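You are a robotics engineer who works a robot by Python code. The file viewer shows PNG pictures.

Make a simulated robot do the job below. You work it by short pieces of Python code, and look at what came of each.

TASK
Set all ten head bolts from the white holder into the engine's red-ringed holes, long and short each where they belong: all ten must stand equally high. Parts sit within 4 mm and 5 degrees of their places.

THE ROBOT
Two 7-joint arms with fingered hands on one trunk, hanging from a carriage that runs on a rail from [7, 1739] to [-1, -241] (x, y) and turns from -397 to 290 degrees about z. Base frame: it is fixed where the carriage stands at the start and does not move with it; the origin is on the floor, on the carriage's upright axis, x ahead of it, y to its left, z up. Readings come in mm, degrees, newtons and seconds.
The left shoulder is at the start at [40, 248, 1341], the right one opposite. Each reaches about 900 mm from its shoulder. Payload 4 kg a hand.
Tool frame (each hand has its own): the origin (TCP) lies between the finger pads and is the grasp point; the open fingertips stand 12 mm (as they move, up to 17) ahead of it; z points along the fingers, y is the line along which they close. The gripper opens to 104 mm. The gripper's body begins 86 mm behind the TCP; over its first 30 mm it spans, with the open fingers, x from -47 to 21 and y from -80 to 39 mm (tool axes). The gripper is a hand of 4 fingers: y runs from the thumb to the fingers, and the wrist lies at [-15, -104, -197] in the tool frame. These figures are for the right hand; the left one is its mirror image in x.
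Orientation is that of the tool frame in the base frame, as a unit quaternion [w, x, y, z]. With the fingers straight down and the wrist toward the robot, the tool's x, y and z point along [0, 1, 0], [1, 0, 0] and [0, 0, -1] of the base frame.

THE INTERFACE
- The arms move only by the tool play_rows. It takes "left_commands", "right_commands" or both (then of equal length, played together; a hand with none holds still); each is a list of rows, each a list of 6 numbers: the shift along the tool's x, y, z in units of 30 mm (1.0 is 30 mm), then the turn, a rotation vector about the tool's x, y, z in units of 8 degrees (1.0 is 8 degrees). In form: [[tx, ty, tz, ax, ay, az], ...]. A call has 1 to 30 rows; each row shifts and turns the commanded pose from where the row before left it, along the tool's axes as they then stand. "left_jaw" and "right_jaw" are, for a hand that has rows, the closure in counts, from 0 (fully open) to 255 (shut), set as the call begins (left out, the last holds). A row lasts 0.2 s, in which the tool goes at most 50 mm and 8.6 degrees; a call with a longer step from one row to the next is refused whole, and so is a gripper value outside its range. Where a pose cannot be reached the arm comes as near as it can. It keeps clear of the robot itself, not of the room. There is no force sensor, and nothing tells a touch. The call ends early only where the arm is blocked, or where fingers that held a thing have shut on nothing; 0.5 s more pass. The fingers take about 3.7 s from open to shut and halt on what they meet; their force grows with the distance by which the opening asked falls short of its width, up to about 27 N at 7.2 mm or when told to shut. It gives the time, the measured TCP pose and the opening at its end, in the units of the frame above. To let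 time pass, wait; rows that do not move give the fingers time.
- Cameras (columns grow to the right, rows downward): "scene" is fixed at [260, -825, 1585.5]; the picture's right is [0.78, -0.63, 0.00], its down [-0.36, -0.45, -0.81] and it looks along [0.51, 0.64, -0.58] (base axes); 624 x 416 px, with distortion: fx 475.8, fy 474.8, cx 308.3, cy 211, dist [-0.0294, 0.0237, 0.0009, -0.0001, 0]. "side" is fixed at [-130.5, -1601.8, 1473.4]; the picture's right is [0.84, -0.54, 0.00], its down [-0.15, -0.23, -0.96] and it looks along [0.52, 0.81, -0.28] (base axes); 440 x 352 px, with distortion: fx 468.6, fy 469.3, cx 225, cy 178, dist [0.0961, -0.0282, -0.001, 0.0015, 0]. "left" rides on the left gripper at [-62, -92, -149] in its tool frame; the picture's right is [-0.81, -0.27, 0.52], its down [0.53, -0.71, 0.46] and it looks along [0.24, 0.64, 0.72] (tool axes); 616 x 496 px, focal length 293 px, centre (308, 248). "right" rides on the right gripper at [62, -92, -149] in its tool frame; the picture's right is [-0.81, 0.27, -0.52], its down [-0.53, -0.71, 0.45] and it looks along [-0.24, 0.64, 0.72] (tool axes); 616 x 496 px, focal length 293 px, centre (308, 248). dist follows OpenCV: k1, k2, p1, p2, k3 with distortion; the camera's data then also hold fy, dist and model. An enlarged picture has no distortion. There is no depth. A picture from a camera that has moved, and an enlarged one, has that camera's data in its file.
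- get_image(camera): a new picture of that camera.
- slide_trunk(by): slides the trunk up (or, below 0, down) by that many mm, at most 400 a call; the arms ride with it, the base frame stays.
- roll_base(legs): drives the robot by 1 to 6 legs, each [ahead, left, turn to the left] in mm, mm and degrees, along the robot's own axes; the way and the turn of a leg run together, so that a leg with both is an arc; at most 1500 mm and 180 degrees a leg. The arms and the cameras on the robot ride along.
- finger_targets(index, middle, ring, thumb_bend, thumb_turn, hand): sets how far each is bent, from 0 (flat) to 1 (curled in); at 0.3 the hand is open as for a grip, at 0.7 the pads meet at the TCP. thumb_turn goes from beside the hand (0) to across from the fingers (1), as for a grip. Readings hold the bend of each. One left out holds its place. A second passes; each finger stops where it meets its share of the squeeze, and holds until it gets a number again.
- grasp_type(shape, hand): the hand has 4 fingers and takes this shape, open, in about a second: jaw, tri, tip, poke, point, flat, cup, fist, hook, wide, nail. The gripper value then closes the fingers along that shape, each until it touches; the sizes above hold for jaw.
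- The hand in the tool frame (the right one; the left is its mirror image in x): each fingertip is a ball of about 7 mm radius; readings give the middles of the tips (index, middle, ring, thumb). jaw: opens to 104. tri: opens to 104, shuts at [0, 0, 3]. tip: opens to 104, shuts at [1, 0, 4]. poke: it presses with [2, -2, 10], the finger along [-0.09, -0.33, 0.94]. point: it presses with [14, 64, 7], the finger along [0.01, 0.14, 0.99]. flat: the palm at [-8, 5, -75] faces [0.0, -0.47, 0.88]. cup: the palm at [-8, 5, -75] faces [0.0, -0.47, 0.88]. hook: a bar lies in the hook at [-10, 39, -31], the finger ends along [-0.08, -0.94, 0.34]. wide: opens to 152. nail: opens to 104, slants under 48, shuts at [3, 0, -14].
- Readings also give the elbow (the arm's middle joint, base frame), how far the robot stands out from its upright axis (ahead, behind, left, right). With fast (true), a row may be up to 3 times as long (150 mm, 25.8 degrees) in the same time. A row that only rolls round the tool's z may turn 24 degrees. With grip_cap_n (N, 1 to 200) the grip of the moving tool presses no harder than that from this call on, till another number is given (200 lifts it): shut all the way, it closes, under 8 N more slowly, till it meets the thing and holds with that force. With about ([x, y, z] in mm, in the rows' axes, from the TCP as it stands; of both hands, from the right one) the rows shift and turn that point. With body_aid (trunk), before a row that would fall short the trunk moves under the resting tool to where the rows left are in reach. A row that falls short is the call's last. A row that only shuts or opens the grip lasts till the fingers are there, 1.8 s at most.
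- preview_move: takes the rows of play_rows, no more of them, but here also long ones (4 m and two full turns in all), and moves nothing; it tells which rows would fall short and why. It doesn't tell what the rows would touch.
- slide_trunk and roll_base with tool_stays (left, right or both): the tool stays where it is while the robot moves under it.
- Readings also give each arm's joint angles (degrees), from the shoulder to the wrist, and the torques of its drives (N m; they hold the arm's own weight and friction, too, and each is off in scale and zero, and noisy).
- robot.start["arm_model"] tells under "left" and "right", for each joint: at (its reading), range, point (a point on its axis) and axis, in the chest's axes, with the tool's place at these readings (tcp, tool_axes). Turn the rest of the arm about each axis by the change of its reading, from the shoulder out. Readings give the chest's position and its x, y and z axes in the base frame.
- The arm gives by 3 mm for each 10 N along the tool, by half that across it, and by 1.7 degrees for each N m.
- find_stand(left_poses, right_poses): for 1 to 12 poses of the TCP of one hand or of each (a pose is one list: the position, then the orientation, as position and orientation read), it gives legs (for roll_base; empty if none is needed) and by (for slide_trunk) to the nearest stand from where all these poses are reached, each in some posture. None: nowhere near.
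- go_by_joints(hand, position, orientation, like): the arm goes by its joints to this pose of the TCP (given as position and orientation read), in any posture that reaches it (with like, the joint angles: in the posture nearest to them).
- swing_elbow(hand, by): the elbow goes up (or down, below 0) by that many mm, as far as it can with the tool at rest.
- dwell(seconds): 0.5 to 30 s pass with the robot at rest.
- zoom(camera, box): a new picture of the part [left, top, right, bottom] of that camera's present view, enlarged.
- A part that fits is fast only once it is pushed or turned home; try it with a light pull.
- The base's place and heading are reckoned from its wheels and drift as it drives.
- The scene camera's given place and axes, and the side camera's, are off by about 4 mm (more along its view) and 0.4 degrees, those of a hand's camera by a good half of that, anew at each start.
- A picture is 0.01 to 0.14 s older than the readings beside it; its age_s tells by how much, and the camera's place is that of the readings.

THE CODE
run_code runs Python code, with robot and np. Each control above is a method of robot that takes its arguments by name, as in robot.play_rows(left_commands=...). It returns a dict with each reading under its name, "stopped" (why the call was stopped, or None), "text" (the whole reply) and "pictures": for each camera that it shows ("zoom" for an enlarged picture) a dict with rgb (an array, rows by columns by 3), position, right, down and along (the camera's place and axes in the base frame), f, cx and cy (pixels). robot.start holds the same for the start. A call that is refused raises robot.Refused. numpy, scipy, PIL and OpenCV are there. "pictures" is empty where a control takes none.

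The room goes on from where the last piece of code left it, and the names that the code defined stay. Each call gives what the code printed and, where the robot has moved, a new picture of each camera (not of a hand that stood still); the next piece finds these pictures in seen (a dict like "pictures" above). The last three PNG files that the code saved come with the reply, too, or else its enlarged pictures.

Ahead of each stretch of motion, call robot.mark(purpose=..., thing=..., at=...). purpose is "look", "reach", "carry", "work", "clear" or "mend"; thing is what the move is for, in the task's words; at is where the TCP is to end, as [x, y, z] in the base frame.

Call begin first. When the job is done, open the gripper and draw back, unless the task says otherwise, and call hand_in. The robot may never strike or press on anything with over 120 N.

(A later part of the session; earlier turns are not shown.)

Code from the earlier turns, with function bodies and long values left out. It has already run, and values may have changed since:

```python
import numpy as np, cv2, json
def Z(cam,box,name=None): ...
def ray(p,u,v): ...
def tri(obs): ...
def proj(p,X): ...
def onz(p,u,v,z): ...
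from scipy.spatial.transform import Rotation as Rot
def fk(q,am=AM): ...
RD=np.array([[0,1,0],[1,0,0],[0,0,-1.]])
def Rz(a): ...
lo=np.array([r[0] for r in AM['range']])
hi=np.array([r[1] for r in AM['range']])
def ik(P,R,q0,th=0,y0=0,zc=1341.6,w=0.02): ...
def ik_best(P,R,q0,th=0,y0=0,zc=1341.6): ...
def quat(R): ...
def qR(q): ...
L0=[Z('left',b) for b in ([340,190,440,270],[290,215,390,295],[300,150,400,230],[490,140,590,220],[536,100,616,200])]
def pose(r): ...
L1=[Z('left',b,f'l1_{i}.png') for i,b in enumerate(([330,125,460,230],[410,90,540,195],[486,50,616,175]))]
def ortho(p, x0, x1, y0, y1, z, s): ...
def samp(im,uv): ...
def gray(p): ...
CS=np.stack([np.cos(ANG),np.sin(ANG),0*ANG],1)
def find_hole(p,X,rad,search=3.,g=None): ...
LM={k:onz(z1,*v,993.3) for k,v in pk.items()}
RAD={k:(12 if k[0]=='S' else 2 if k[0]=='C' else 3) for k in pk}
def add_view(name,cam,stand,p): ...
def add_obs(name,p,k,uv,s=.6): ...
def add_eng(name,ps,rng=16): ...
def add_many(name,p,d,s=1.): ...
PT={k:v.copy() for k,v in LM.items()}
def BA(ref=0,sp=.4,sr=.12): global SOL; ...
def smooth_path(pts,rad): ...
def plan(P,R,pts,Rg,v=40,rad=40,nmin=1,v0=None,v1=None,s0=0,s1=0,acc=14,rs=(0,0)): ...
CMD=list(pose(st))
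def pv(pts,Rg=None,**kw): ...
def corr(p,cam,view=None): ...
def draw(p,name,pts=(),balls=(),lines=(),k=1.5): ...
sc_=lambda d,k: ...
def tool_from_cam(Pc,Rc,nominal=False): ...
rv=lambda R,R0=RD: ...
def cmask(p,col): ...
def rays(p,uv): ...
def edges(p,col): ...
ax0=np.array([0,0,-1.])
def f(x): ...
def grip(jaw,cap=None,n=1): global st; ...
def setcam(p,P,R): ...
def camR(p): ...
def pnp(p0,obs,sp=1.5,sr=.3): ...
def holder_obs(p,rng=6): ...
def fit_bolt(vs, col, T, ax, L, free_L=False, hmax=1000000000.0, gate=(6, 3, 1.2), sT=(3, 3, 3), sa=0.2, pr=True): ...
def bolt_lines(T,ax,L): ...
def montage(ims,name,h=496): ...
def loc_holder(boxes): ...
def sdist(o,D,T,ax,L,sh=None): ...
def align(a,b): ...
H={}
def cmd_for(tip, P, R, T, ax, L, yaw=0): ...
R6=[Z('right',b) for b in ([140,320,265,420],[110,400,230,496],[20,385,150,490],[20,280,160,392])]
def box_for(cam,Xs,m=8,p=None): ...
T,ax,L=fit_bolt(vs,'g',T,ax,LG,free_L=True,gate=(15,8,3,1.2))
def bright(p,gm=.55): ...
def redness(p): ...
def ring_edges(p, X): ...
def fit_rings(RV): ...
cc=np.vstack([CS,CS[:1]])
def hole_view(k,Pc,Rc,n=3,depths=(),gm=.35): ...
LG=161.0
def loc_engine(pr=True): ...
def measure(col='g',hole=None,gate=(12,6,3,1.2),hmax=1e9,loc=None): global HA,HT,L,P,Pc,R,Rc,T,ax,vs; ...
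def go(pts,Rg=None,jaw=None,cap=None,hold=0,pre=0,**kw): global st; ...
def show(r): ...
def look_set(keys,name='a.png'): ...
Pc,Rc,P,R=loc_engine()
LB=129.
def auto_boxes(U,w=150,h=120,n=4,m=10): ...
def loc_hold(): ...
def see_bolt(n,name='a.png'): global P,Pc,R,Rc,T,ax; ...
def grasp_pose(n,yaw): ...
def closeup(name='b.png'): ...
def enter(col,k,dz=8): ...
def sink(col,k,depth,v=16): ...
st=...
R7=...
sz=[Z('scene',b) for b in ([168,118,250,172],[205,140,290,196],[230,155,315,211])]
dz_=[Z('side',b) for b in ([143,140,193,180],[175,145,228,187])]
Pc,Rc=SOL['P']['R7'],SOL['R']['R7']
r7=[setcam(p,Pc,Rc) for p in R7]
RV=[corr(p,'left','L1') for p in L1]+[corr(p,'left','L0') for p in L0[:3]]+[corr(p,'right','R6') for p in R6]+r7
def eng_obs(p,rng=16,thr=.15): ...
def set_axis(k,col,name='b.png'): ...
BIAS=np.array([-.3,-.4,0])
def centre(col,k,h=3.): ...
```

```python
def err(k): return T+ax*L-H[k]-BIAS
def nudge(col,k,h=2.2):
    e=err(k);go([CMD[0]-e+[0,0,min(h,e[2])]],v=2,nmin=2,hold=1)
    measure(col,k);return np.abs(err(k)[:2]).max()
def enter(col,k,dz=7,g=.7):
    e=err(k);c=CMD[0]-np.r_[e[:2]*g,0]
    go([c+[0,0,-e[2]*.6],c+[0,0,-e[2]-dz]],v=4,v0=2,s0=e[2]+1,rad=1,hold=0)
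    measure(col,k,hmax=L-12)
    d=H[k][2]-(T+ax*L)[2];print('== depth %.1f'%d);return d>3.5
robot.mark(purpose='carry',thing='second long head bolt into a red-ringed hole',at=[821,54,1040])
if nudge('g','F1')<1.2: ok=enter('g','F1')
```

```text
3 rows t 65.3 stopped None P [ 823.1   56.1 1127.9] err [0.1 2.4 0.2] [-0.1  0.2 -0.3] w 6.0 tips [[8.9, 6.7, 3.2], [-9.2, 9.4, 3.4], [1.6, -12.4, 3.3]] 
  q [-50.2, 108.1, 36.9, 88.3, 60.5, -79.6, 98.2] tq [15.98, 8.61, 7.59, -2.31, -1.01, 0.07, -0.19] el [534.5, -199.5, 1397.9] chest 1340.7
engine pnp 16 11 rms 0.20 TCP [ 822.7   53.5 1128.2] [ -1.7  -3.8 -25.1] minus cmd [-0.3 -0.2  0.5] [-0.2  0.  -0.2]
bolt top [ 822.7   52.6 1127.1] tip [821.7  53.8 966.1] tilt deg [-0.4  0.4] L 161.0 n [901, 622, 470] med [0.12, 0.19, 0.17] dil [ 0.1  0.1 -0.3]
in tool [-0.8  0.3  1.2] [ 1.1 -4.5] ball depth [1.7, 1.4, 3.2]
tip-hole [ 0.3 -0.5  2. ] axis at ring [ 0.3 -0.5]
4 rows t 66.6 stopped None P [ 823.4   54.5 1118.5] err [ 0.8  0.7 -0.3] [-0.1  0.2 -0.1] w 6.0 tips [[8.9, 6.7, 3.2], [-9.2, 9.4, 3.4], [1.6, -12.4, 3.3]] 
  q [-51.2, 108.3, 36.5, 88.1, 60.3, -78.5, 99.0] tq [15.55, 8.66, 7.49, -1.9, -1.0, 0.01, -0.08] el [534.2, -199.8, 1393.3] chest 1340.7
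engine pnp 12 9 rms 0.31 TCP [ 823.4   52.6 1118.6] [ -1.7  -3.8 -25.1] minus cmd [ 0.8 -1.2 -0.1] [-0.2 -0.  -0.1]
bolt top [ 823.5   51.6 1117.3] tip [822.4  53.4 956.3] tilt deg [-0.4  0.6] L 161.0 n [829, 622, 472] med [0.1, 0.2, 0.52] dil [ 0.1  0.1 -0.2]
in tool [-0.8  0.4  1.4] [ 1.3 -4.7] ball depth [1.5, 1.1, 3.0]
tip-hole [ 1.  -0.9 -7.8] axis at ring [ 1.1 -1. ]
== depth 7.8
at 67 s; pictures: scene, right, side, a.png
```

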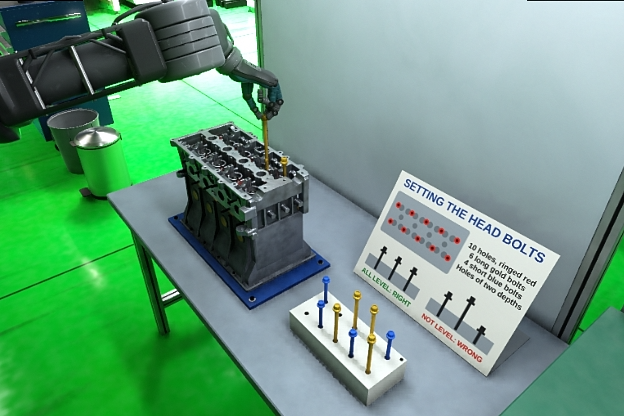

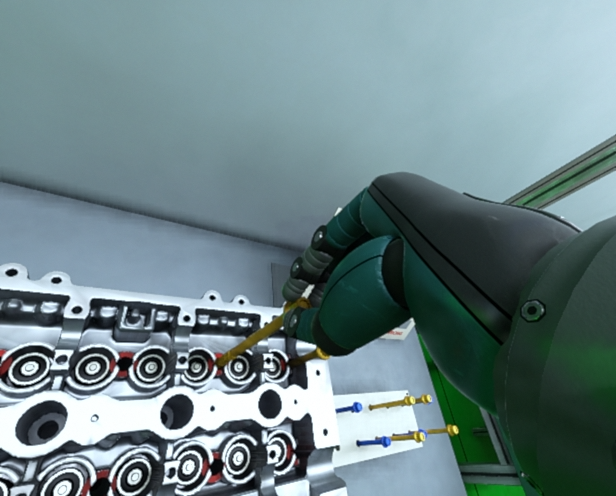

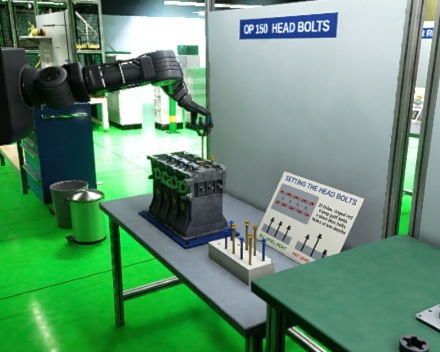

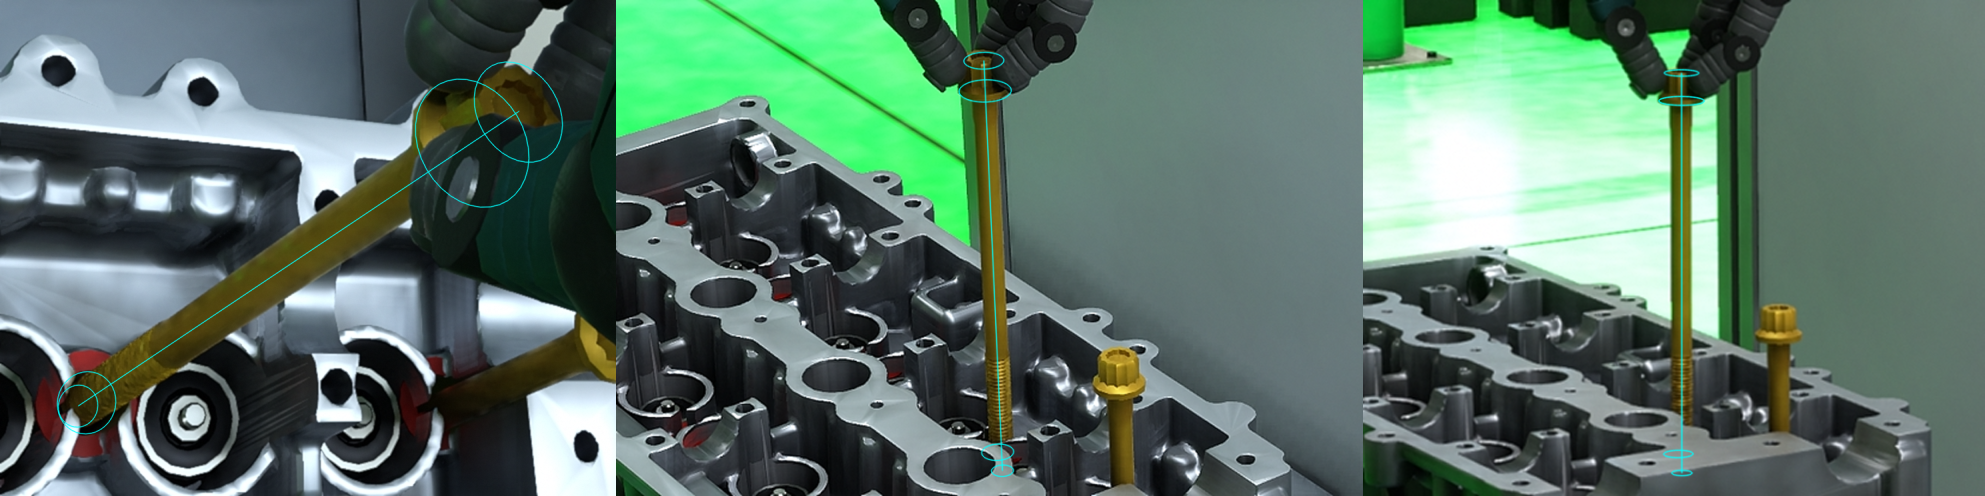

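```python
DEEP,SHAL=85.,53.
d=sink('g','F1',SHAL+7)
```

```text
5 rows t 68.1 stopped None P [ 821.6   59.6 1065.8] err [ 1.1  3.1 -0.8] [ 0.2  0.2 -0.1] w 6.0 tips [[8.9, 6.7, 3.2], [-9.2, 9.4, 3.4], [-0.4, -11.9, 2.8]] 
  q [-53.1, 114.0, 27.0, 87.0, 62.7, -70.1, 106.8] tq [17.13, 8.0, 6.65, -2.63, -0.97, -0.27, -0.18] el [538.7, -173.0, 1405.1] chest 1341.2
engine pnp 15 10 rms 0.46 TCP [ 820.6   56.7 1066.8] [ -2.   -4.3 -25.1] minus cmd [0.1 0.2 0.2] [ 0.1  0.  -0.1]
bolt top [ 820.6   56.4 1066.3] tip [820.   54.6 905.3] tilt deg [-0.2 -0.6] L 161.0 n [771, 570, 387] med [0.16, 0.14, 0.23] dil [ 0.1  0.1 -0.1]
in tool [-0.3  0.1  0.5] [ 0.3 -4.5] ball depth [2.2, 2.1, 3.2]
tip-hole [ -1.4   0.3 -58.8] axis at ring [-1.2  1. ]
== depth 58.8 of 60.0 asked
at 68 s; pictures: scene, right, side, a.png
```

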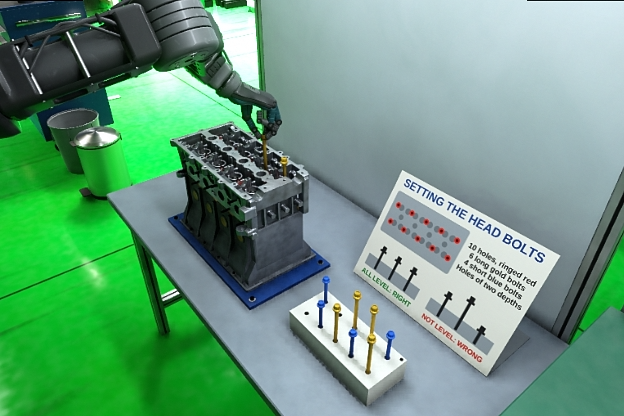

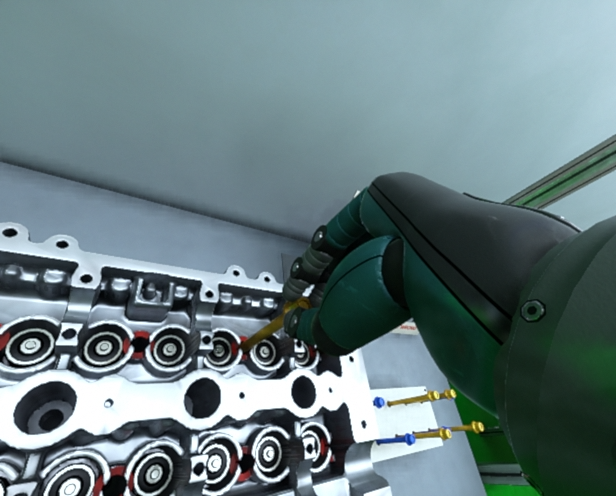

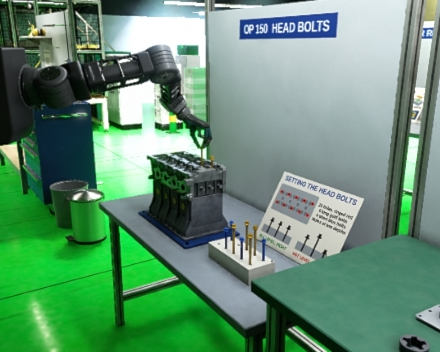

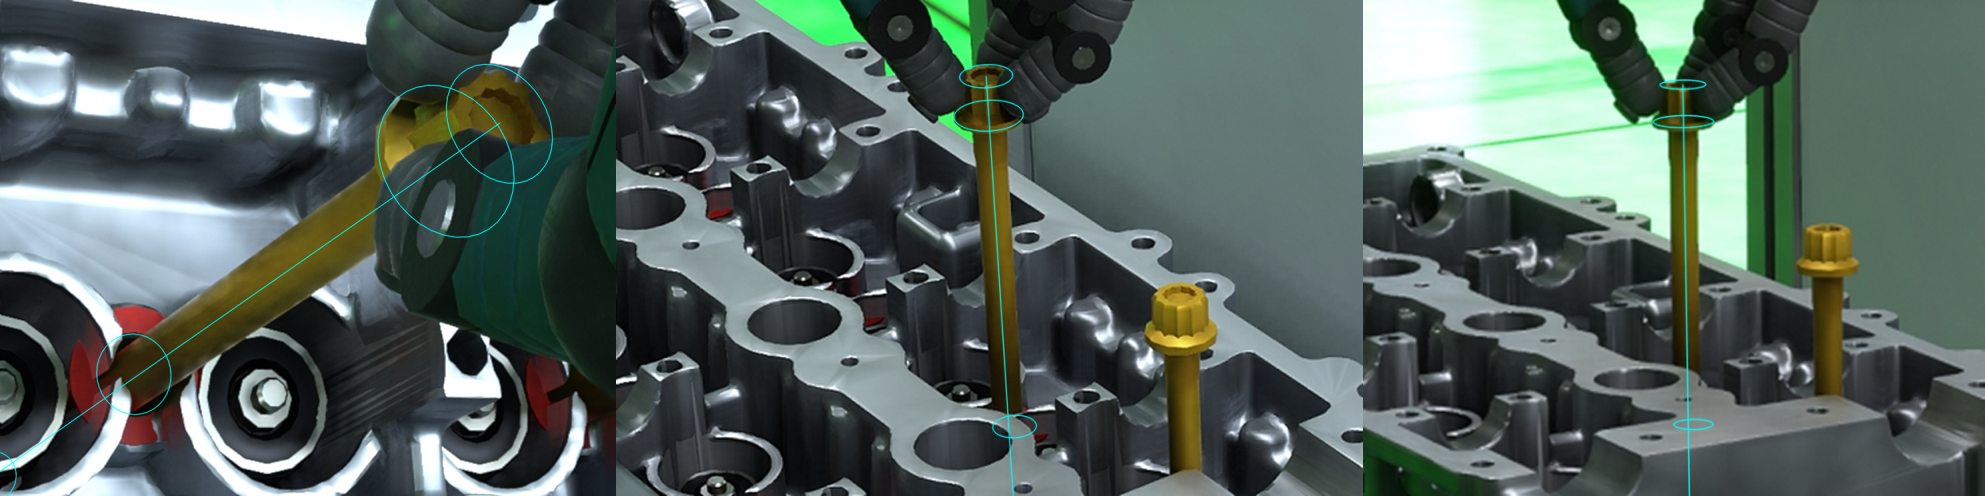

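```python
d=sink('g','F1',DEEP+4)
```

```text
4 rows t 69.3 stopped None P [ 819.9   55.6 1037.1] err [-1.5  1.2  0.7] [-0.1  0.1 -0.2] w 6.0 tips [[8.9, 6.7, 3.2], [-9.2, 9.4, 3.4], [-0.4, -11.9, 2.8]] 
  q [-54.9, 116.7, 22.4, 86.3, 63.4, -64.9, 111.2] tq [17.62, 7.51, 6.18, -2.87, -0.79, -0.32, -0.19] el [542.3, -160.0, 1407.4] chest 1339.9
engine pnp 9 9 rms 0.46 TCP [ 820.5   53.3 1036.1] [ -1.5  -4.4 -25.1] minus cmd [-0.9 -1.1 -0.3] [-0.1 -0.  -0.1]
bolt top [ 820.4   53.1 1035.7] tip [819.7  52.  874.7] tilt deg [-0.2 -0.4] L 161.0 n [749, 477, 315] med [0.26, 0.12, 0.14] dil [-0.1  0.1  0. ]
in tool [-0.2 -0.   0.4] [ 0.1 -4.6] ball depth [2.2, 2.2, 3.3]
tip-hole [ -1.7  -2.3 -89.4] axis at ring [-1.3 -1.7]
== depth 89.4 of 89.0 asked
at 69 s; pictures: scene, right, side, a.png
```

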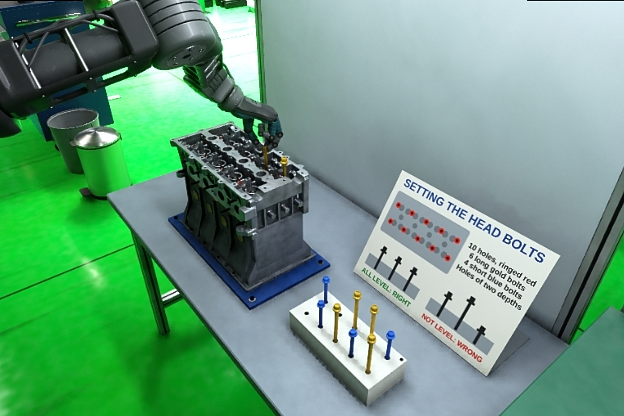

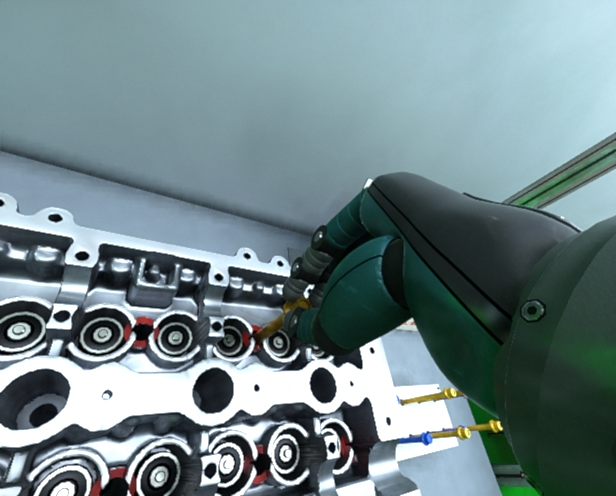

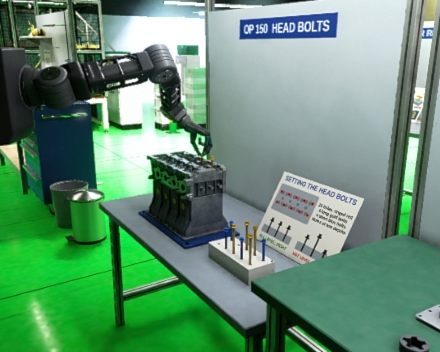

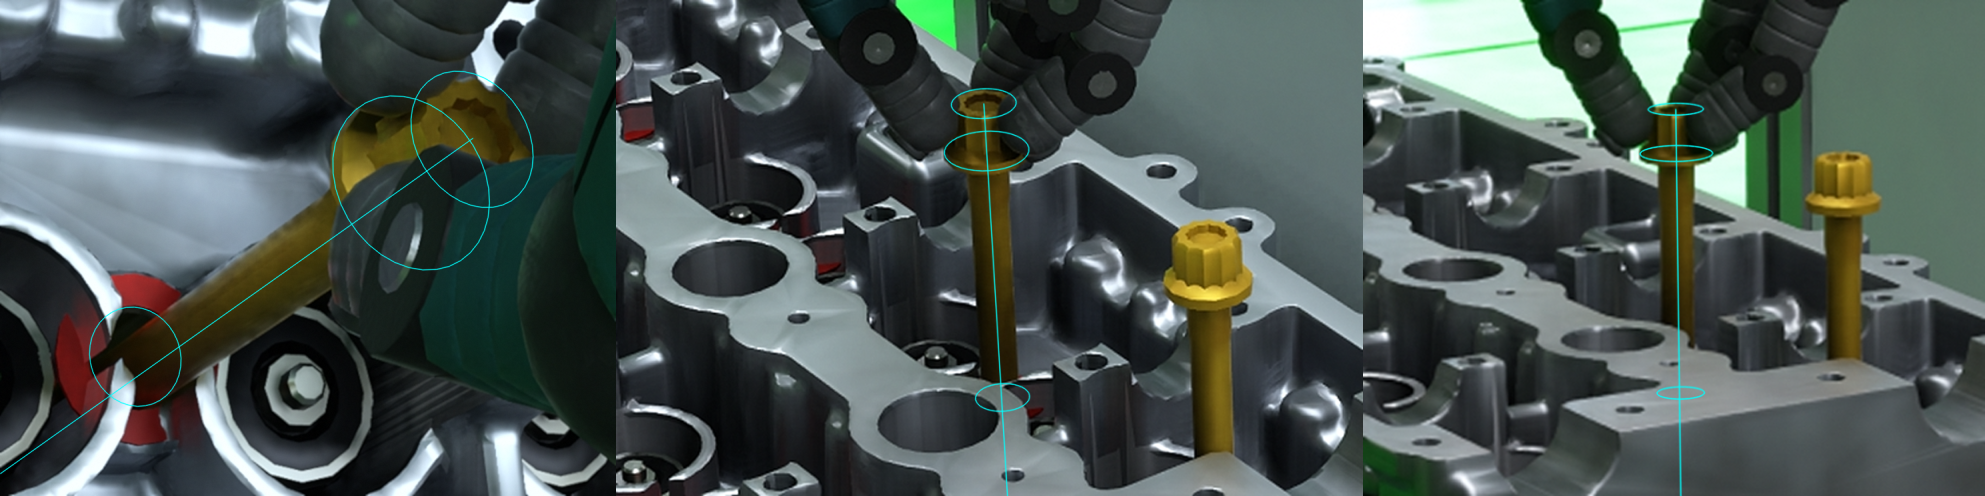

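```python
DEEP,SHAL=117.,85.
robot.mark(purpose='carry',thing='second long head bolt into a deep red-ringed hole',at=[821,54,1010])
d=sink('g','F1',DEEP-1.5)
```

```text
4 rows t 70.5 stopped None P [ 822.2   56.9 1010.2] err [-0.2  1.4 -0.1] [-0.1  0.  -0.1] w 6.0 tips [[8.9, 6.7, 3.2], [-9.2, 9.4, 3.4], [-0.4, -11.9, 2.8]] 
  q [-58.2, 120.1, 19.6, 84.4, 64.6, -60.0, 115.1] tq [18.27, 6.83, 5.33, -3.19, -0.73, -0.36, -0.18] el [538.7, -137.8, 1405.9] chest 1341.9
engine pnp 8 7 rms 0.19 TCP [ 822.3   54.2 1010.5] [ -1.   -4.6 -25.1] minus cmd [-0.  -1.3  0.2] [-0.1 -0.1 -0.1]
bolt top [ 822.2   54.  1010. ] tip [820.5  50.9 849.1] tilt deg [-0.6 -1.1] L 161.0 n [663, 413, 245] med [0.26, 0.14, 0.2] dil [ 0.  -0.  -0.1]
in tool [-0.2 -0.1  0.5] [-1.2 -4.7] ball depth [2.0, 2.3, 3.3]
tip-hole [  -0.9   -3.4 -115.1] axis at ring [ 0.3 -1.1]
== depth 115.1 of 115.5 asked
at 70 s; pictures: scene, right, side, a.png
```

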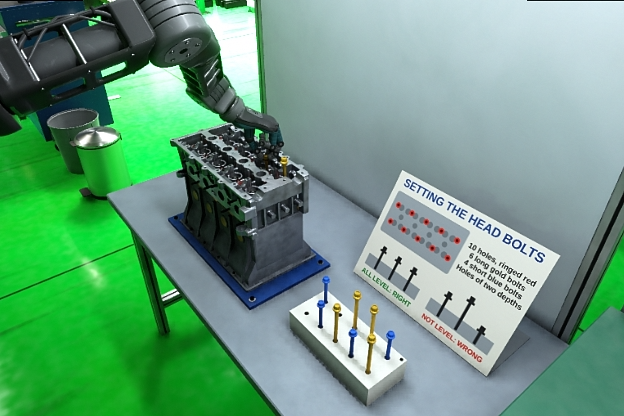

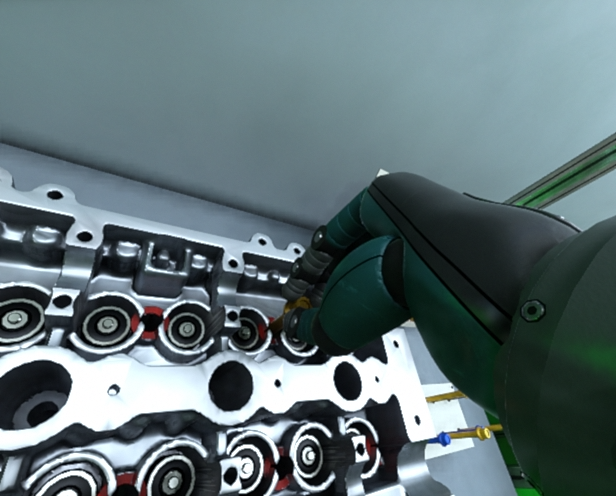

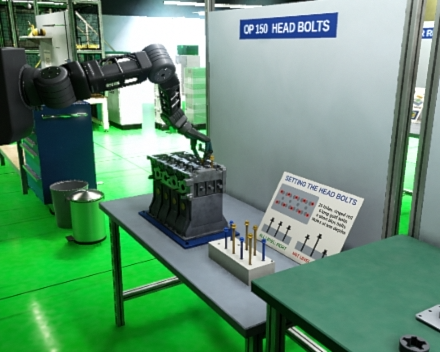

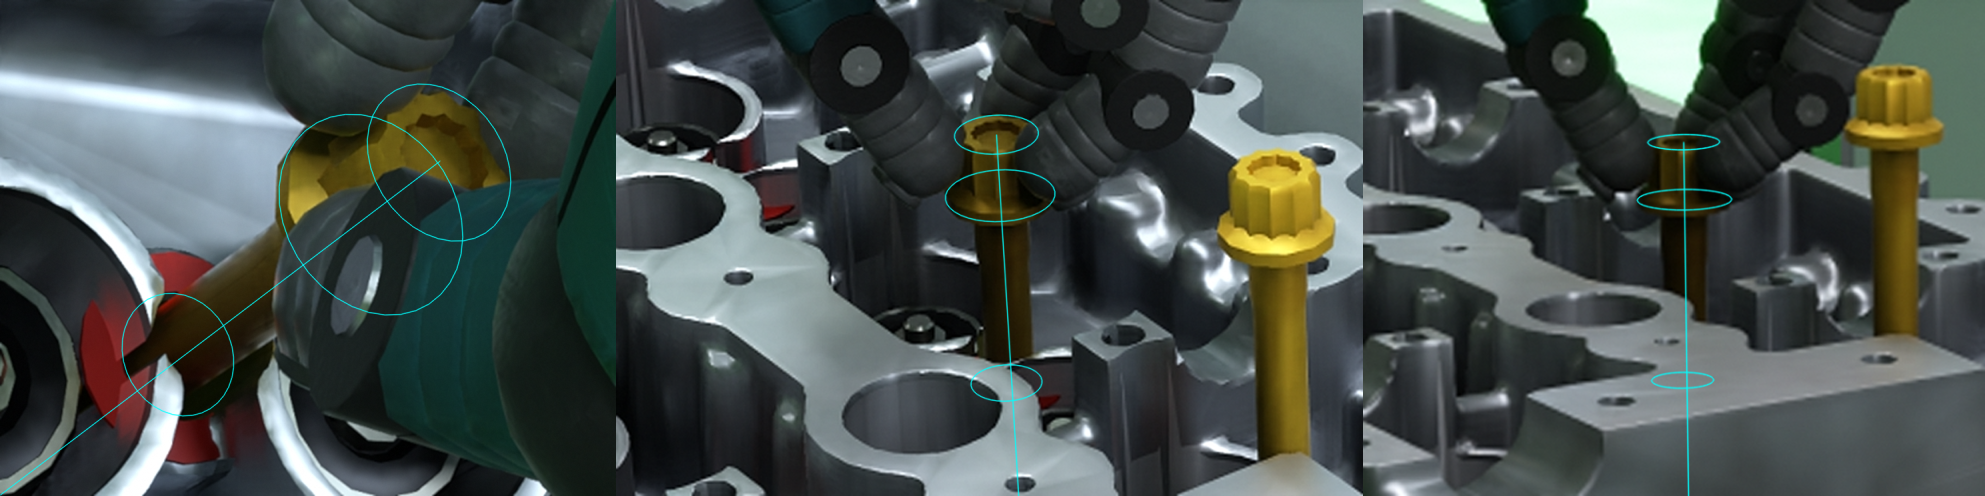

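```python
TH=54.6
def jac(q):
    p,r_,_=fk(q);J=np.zeros((6,7))
    for i in range(7):
        d=np.zeros(7);d[i]=.01;p2,r2,_=fk(q+d);J[:,i]=np.r_[p2-p,200*Rot.from_matrix(r2@r_.T).as_rotvec()]/.01
    return p,r_,J
def track(q,P_,R_,pts,Rg,zc_=1341,W=np.ones(7),th=None,y0=0,**kw):
    th=TH if th is None else th
    rows=plan(P_,R_,pts,Rg,**dict(kw,v=12));q=np.array(q,float);P_=np.array(P_,float);mm=999
    for row in rows:
        P_=P_+R_@(30*np.array(row[:3]));R_=R_@Rot.from_rotvec(np.radians(8*np.array(row[3:]))).as_matrix()
        for it in range(2):
            p,r_,J=jac(q);e=np.r_[Rz(-th)@(P_-[0,y0,zc_])-p,200*Rot.from_matrix(Rz(-th)@R_@r_.T).as_rotvec()]
            q=q+W*(np.linalg.pinv(J*W)@e)
        mm=min(mm,np.minimum(q-lo,hi-q).min())
    return q,mm,Rz(th)@fk(q)[2][3]+[0,y0,zc_]
print(track([-36.5,40.9,68,99.5,37.8,-77.7,24.8],[777,-286,1063],Rz(-10)@RD,[[778,-230,1235],[790,-20,1235],[824,55,1210]],Rz(-25)@RD,rad=[90,50]))
print(track([-20.0,61.6,40.1,104.4,37.4,-88.8,49.4],[791,-63,1126],Rz(-5)@RD,[[785,-200,1090],[775,-286,970],[775,-286,892]],Rz(-10)@RD,rad=70),'obs -30.6, 33.0, 52.9, 85.7, 29.6, -56.4, 23.9')
print(track([-29.4,32.3,51.2,83.3,28.4,-53.7,23.8],[774,-285,871],Rz(-10)@RD,[[777,-285,1063]],Rz(-10)@RD),'obs -36.5, 40.9, 68.0, 99.5')
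print(track([-51.2,108.3,36.5,88.1,60.3,-78.5,99.0],[823,55,1118],CMD[1],[[822,56,1010]],CMD[1]),'obs -58.2, 120.1, 19.6, 84.4')
qa,_,_=track(st['right_joint angles'],CMD[0],CMD[1],[CMD[0]+[0,0,80]],CMD[1]);print(qa)
PT['X']=np.array([819.2,-26.8,1040.1]);GT=np.array([.5,-1.,-1.8]);Pg,Rg=grasp_pose('X',0)
for q1 in (0,15,30,40):
    qb,e,el=ik(Pg+[0,0,35],Rg,np.array([q1,40,10,90,25,-80,45.]),TH);print(qb,e,el)
    print(np.array([Rz(TH)@fk(qa*(1-t)+qb*t)[0]+[0,0,1341] for t in np.linspace(0,1,7)]).round().tolist())
```

```text
(array([-43.6, 107.1,  42.5,  85.3,  65.5, -86.8,  88. ]), np.float64(12.081778408314705), array([ 528.9, -209.1, 1408.9]))
(array([-30.9,  33.1,  52.6,  85.5,  29.6, -55.7,  24.1]), np.float64(26.47444082688422), array([ 319.4, -320.9, 1109.8])) obs -30.6, 33.0, 52.9, 85.7, 29.6, -56.4, 23.9
(array([-35.9,  40.5,  67.9,  99.5,  37.4, -77.6,  24.2]), np.float64(30.067554364854317), array([ 343. , -347.4, 1149.5])) obs -36.5, 40.9, 68.0, 99.5
(array([-65.7, 113.2,  34. ,  84.5,  57.9, -65.9, 111.4]), np.float64(0.25211069318663704), array([ 545.1, -164.7, 1376.8])) obs -58.2, 120.1, 19.6, 84.4
[-44.  116.2  17.7  88.7  66.1 -68.  106.9]
[ -1.3  51.4  27.1  95.6  26.5 -84.4  37.8] 0.0028386291791001493 [ 452.9 -244.3 1149.7]
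[[822.0, 56.0, 1090.0], [836.0, 21.0, 1108.0], [843.0, -9.0, 1115.0], [844.0, -30.0, 1113.0], [840.0, -42.0, 1103.0], [832.0, -41.0, 1089.0], [820.0, -27.0, 1073.0]]
[  1.1  48.5  28.   95.6  23.7 -85.7  35. ] 0.004213266838983394 [ 449.5 -232.  1137.9]
[[822.0, 56.0, 1090.0], [837.0, 19.0, 1110.0], [845.0, -12.0, 1118.0], [846.0, -34.0, 1116.0], [842.0, -46.0, 1106.0], [833.0, -44.0, 1090.0], [820.0, -27.0, 1073.0]]
[  3.4  45.6  29.1  95.6  21.  -86.9  32.2] 0.005634446937800739 [ 446.1 -219.3 1127.4]
[[822.0, 56.0, 1090.0], [839.0, 18.0, 1112.0], [847.0, -15.0, 1122.0], [849.0, -38.0, 1119.0], [844.0, -49.0, 1108.0], [835.0, -46.0, 1091.0], [820.0, -27.0, 1073.0]]
[  4.9  43.8  29.8  95.6  19.1 -87.5  30.4] 0.006547875239520416 [ 444.  -210.5 1121. ]
[[822.0, 56.0, 1090.0], [840.0, 17.0, 1114.0], [849.0, -16.0, 1124.0], [851.0, -40.0, 1122.0], [846.0, -52.0, 1110.0], [836.0, -48.0, 1092.0], [820.0, -27.0, 1073.0]]
at 70 s; pictures: none, as the robot has not moved
```

```python
for zc_ in (1341,1390):
  for seed in ([0,40,10,90,25,-80,45.],[30,25,20,90,5,-90,15.],[30,10,25,90,-10,-90,0.]):
    qb,e,el=ik(Pg+[0,0,35],Rg,np.array(seed),TH,0,zc_);print('zc',zc_,'start',qb.round(),el.round())
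    q=qb;P_=Pg+[0,0,35];R_=Rg
    for nm,pts,yaw in (('F4',[[820,-27,1190],[823,294,1190],[823,294,1010]],10),('B3',[[823,294,1080],[790,-200,1080],[776,-385,980],[776,-385,870]],-15),('N4',[[776,-385,1000],[770,-200,1190],[741,294,1190],[741,294,1010]],10),('A4',[[741,294,1080],[740,-200,1080],[719,-434,980],[719,-434,870]],-15),('N0',[[719,-434,1000],[730,-200,1190],[739,-25,1190],[739,-25,1010]],0),('B4',[[739,-25,1080],[740,-200,1080],[775,-435,950],[775,-435,838]],-15),('F3',[[775,-435,1000],[780,-200,1160],[822,214,1160],[822,214,1010]],10)):
        q,mm,el=track(q,P_,R_,pts,Rz(yaw)@RD,zc_,rad=60);P_=pts[-1];R_=Rz(yaw)@RD;print('  ',nm,q.round(),round(mm),el.round())
```

```text
zc 1341 start [ -1.  51.  27.  96.  27. -84.  38.] [ 453. -244. 1149.]
   F4 [ 52.  32. -26.  52.  14. -70.  46.] 19 [ 494.   -7. 1188.]
   B3 [-29.  33.  61.  72.  34. -51.  12.] 30 [ 325. -317. 1109.]
   N4 [-74. 138.  40.  75.  70. -49.  94.] -8 [ 535.  -22. 1389.]
   A4 [-45.  30.  62.  77.  45. -45.  13.] -7 [ 274. -363. 1140.]
   N0 [-63.  75.  47. 111.  40. -64.  77.] 3 [ 459. -334. 1293.]
   B4 [-45.  47.  45.  57.  58. -31.  17.] 1 [ 354. -364. 1180.]
   F3 [-90. 122.  68.  69.  60. -52.  74.] -24 [ 551. -103. 1328.]
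zc 1341 start [ 17.  29.  38.  96.   3. -91.  14.] [ 427. -126. 1085.]
   F4 [ 49.  19.   1.  52.  -8. -71.  33.] 11 [ 458.   32. 1163.]
   B3 [ -8.  26.  77.  72.  18. -59.  -8.] 22 [ 346. -235. 1065.]
   N4 [ 37.  27. -15.  75.   4. -83.  48.] 5 [ 458.  -30. 1127.]
   A4 [-26.  23.  75.  77.  33. -55.  -4.] 19 [ 285. -296. 1079.]
   N0 [-23.  50.  29. 111.  26. -80.  53.] 11 [ 406. -302. 1148.]
   B4 [-28.  37.  62.  57.  41. -43.   1.] 27 [ 344. -318. 1119.]
   F3 [-73. 130.  36.  69.  74. -41.  80.] -7 [ 546.  -70. 1382.]
zc 1341 start [ 27.  19.  45.  96.  -9. -90.   2.] [ 418.  -60. 1083.]
   F4 [ 50.  12.  15.  52. -20. -69.  26.] 12 [ 438.   58. 1161.]
   B3 [  3.  25.  85.  72.  10. -61. -18.] 21 [ 368. -192. 1059.]
   N4 [ 36.  15.   1.  75. -10. -82.  37.] 3 [ 416.    9. 1105.]
   A4 [-13.  21.  85.  77.  24. -61. -16.] 16 [ 309. -245. 1056.]
   N0 [ -7.  30.  33. 111.  12. -87.  32.] 3 [ 366. -221. 1068.]
   B4 [-16.  33.  74.  57.  30. -49. -10.] 19 [ 353. -278. 1092.]
   F3 [ 38.  42. -18.  69.  19. -74.  45.] 18 [ 498.  -88. 1163.]
zc 1390 start [ -4.  49.  25.  93.  25. -78.  39.] [ 441. -246. 1186.]
   F4 [ 50.  29. -24.  45.  11. -63.  46.] 23 [ 483.    3. 1226.]
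   B3 [-29.  36.  53.  63.  37. -41.  14.] 27 [ 336. -319. 1165.]
   N4 [-80. 141.  38.  71.  68. -45.  97.] -14 [ 532.   -4. 1414.]
   A4 [-47.  35.  51.  69.  49. -34.  18.] -13 [ 293. -370. 1204.]
   N0 [-70.  81.  43. 107.  37. -56.  86.] -4 [ 476. -317. 1358.]
   B4 [-40.  53.  26.  45.  72. -21.  14.] -6 [ 386. -345. 1229.]
   F3 [-98. 124.  72.  65.  57. -48.  76.] -32 [ 548.  -91. 1351.]
zc 1390 start [ 14.  26.  38.  93.   3. -84.  15.] [ 409. -131. 1121.]
   F4 [ 48.  18.   2.  45. -10. -64.  35.] 17 [ 452.   35. 1207.]
   B3 [-10.  27.  72.  63.  22. -50.  -7.] 28 [ 346. -244. 1118.]
   N4 [ 35.  25. -13.  71.   1. -77.  49.] 11 [ 444.  -28. 1162.]
   A4 [-28.  25.  68.  69.  37. -46.  -2.] 25 [ 288. -307. 1137.]
   N0 [-24.  49.  24. 107.  23. -73.  56.] 18 [ 401. -304. 1194.]
   B4 [-26.  41.  52.  45.  50. -33.  -1.] 23 [ 366. -313. 1175.]
   F3 [-80. 133.  36.  65.  73. -37.  84.] -14 [ 545.  -51. 1406.]
zc 1390 start [ 23.  17.  46.  93.  -8. -84.   3.] [ 399.  -66. 1118.]
   F4 [ 49.  12.  16.  45. -21. -62.  28.] 18 [ 435.   57. 1205.]
   B3 [ -0.  25.  82.  63.  14. -52. -17.] 28 [ 363. -206. 1110.]
   N4 [ 34.  14.   2.  71. -12. -76.  38.] 9 [ 404.    7. 1144.]
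   A4 [-16.  22.  79.  69.  28. -51. -14.] 23 [ 304. -260. 1111.]
   N0 [-10.  29.  31. 107.  11. -79.  35.] 10 [ 352. -229. 1113.]
   B4 [-16.  36.  67.  45.  37. -39. -12.] 27 [ 368. -281. 1152.]
   F3 [ 36.  39. -18.  65.  16. -68.  45.] 25 [ 487.  -82. 1198.]
at 70 s; pictures: none, as the robot has not moved
```

```python
robot.mark(purpose='clear',thing='long head bolt set in its hole',at=[822,54,1075])
go([CMD[0]+[0,0,65]],jaw=190,pre=1,v=30)
Pc,Rc,P,R=loc_engine()
def set_axis(k,col,z=1008,name='b.png'):
    T_=np.r_[H[k][:2],z];ends=[T_+[0,0,12],H[k]];full=setcam(robot.start['pictures']['right'],Pc,Rc)
    v_=[setcam(Z('right',box_for('right',ends,14,full)),Pc,Rc),corr(Z('scene',box_for('scene',ends)),'scene'),corr(Z('side',box_for('side',ends,6)),'side')]
    t,a,l=fit_bolt(v_,col,T_,ax0,LG if col=='g' else LB,hmax=z-970,sa=.02);X=H[k]
    print(k,'== top z %.1f'%t[2],'top-hole',(t-X),'at ring',(t+a*(X[2]-t[2])/a[2]-X)[:2])
    montage([draw(p,None,lines=bolt_lines(t,a,l)[:2]+[X+cc*5.9]) for p in v_],name);return t,a
set_axis('F1','g')
def by_joints(Pg,Rg,seed):
    global st
    qb,e,el=ik(Pg,Rg,np.array(seed,float),TH);qa=np.array(st['right_joint angles'])
    path=np.array([Rz(TH)@fk(qa*(1-t)+qb*t)[0]+[0,0,1341] for t in np.linspace(0,1,21)]);print(qb,path[::4].round().tolist())
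    assert all((p[2]>1060) or (p[1]<-190 and p[2]>900) for p in path)
    st=robot.go_by_joints(hand='right',position=[float(x) for x in Pg],orientation=quat(Rg),like=[float(x) for x in qb]);CMD[0]=np.array(Pg,float);CMD[1]=Rg;show(st)
robot.mark(purpose='reach',thing='long head bolt standing too high in a shallow hole',at=[820,-27,1038])
Pg,Rg=grasp_pose('X',0)
by_joints(Pg+[0,0,30],Rg,[30,12,25,90,-8,-90,2.])
Pc,Rc,P,R=loc_engine();T,ax=set_axis('F0','g',1040,'a.png');print(R.T@(T-P))
```

```text
6 rows t 72.9 stopped None P [ 822.4   56.6 1074.6] err [ 0.   1.1 -0.7] [-0.1  0.  -0.1] w 27.1 tips [[9.1, 20.2, 3.4], [-8.6, 20.3, 3.5], [-0.4, -20.9, 2.8]] 
  q [-46.8, 116.9, 18.3, 88.0, 65.8, -66.6, 108.5] tq [15.92, 9.74, 6.57, -3.34, -0.7, -0.12, -0.2] el [534.9, -167.7, 1425.4] chest 1342.0
engine pnp 13 10 rms 0.23 TCP [ 822.5   54.5 1075.5] [ -1.   -4.6 -25.1] minus cmd [ 0.1 -1.1  0.2] [-0.  -0.1 -0.1]
bolt top [ 822.6   55.5 1007.6] tip [821.5  52.  846.7] tilt deg [-0.4 -1.2] L 161.0 n [760, 404, 256] med [0.16, 0.15, 0.22] dil [0.2 0.1 0.1]
F1 == top z 1007.6 top-hole [ 1.1  1.2 43.5] at ring [0.9 0.3]
[ 24.9  19.9  43.9  95.4  -7.6 -89.6   3.5] [[822.0, 57.0, 1076.0], [863.0, 3.0, 1139.0], [882.0, -53.0, 1166.0], [881.0, -90.0, 1154.0], [861.0, -86.0, 1113.0], [820.0, -27.0, 1068.0]]
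t 77.1 stopped None P [ 819.8  -26.2 1069. ] err [-0.4  1.1  0.7] [ 0.2  0.1 -0.2] w 27.1 tips [[9.1, 20.2, 3.4], [-8.6, 20.3, 3.5], [-0.4, -20.9, 2.8]] 
  q [25.0, 20.0, 43.8, 95.3, -7.7, -89.8, 3.8] tq [14.86, 9.46, -1.06, 6.26, -0.11, 0.9, -0.11] el [415.8, -67.7, 1077.6] chest 1340.4
engine pnp 11 9 rms 0.23 TCP [ 820.8  -29.7 1069. ] [ 0.1 -0.1 -0.2] minus cmd [ 0.6 -2.4  0.7] [ 0.1 -0.1 -0.2]
bolt top [ 819.2  -26.7 1040. ] tip [819.4 -28.3 879. ] tilt deg [ 0.  -0.6] L 161.0 n [950, 386, 299] med [0.19, 0.13, 0.11] dil [0.1 0.1 0.1]
F0 == top z 1040.0 top-hole [-1.7 -1.1 75.9] at ring [-1.6 -1.9]
[ 3.  -1.6 29. ]
at 77 s; pictures: scene, right, side, b.png, a.png
```

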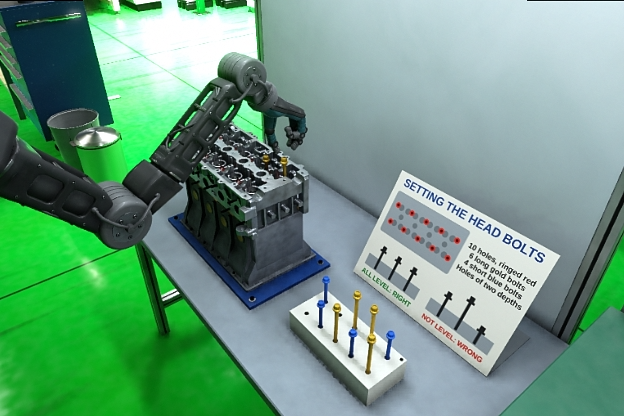

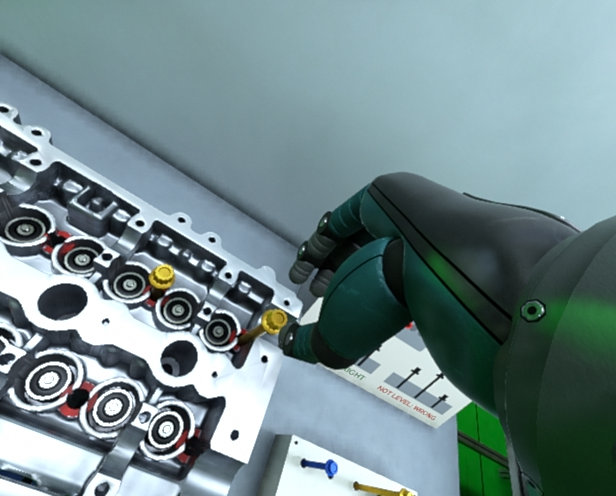

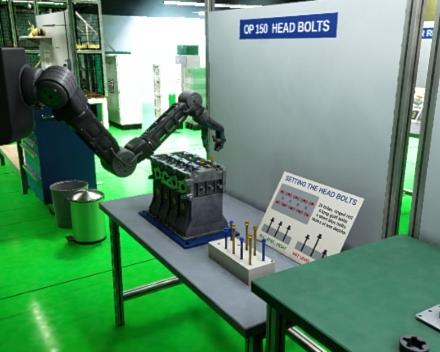

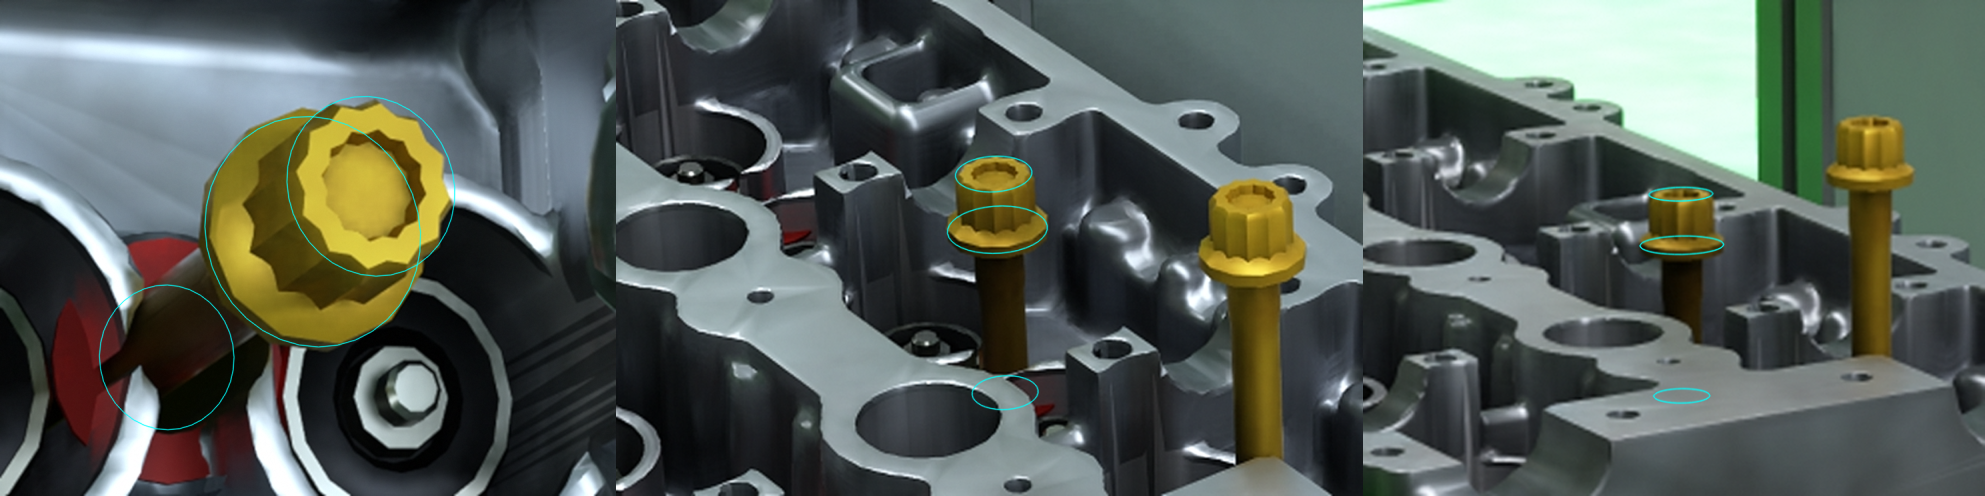

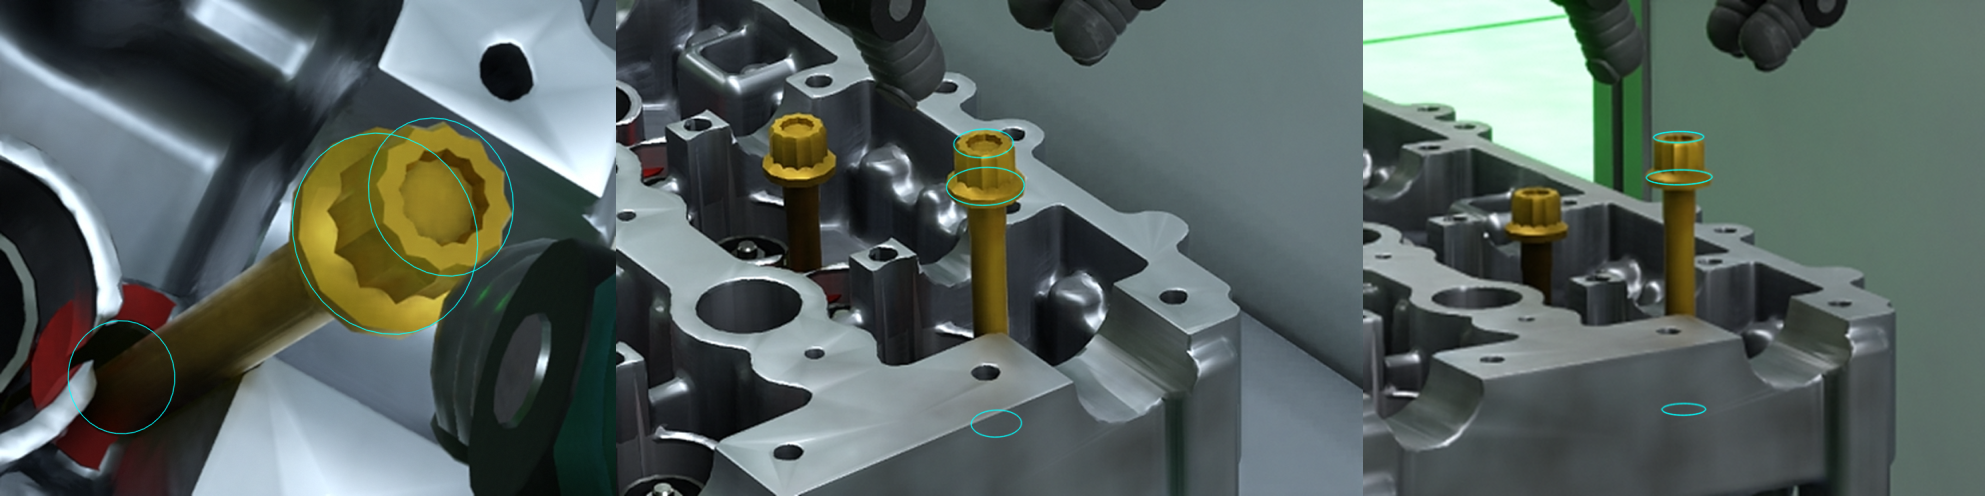

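```python
GT=np.array([0.,-1.,-1.8]);STATE={'F0':'shallow','F1':'deep'}
go([CMD[0]+T+[.7,.5,0]-(P+R@GT)+[0,0,15],CMD[0]+T+[.7,.5,0]-(P+R@GT)],v=12,rad=10)
grip(255,6)
HT=GT.copy();HA=np.array([0,0,1.])
measure('g','F0',hmax=70)
```

```text
4 rows t 78.2 stopped None P [ 820.5  -24.3 1037.7] err [ 0.2 -0.5  0.2] [ 0.1  0.1 -0.2] w 27.1 tips [[9.1, 20.2, 3.4], [-8.6, 20.3, 3.5], [-0.4, -20.9, 2.8]] 
  q [23.0, 18.2, 44.3, 93.8, -7.7, -85.6, 4.5] tq [14.06, 9.98, -0.56, 6.97, 0.09, 0.69, -0.19] el [405.6, -69.0, 1071.0] chest 1340.4
t 79.9 stopped None P [ 821.   -24.  1037.8] err [ 0.7 -0.2  0.3] [ 0.1 -0.1 -0.2] w 5.0 tips [[8.9, 5.7, 4.4], [-9.0, 10.7, 4.4], [-0.8, -12.7, 2.6]] 
  q [23.0, 18.2, 44.3, 93.9, -7.7, -85.7, 4.5] tq [13.39, 9.27, -1.0, 6.36, 0.0, 0.53, -0.14] el [405.6, -69.0, 1071.0] chest 1340.4
engine pnp 11 8 rms 0.25 TCP [ 821.3  -26.1 1038.5] [ 0.  -0.1 -0.2] minus cmd [ 1.  -2.3  1. ] [ 0.  -0.1 -0.2]
bolt top [ 819.9  -26.3 1040.2] tip [819.5 -28.1 879.2] tilt deg [-0.1 -0.6] L 161.0 n [754, 407, 303] med [0.22, 0.12, 0.15] dil [0.1 0.2 0.1]
in tool [-0.2 -1.4 -1.7] [-0.7 -0.2] ball depth [5.9, 6.1, 4.3]
tip-hole [ -1.4  -2.5 -84.9] axis at ring [-1.2 -1.6]
at 80 s; pictures: scene, right, side, a.png
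```

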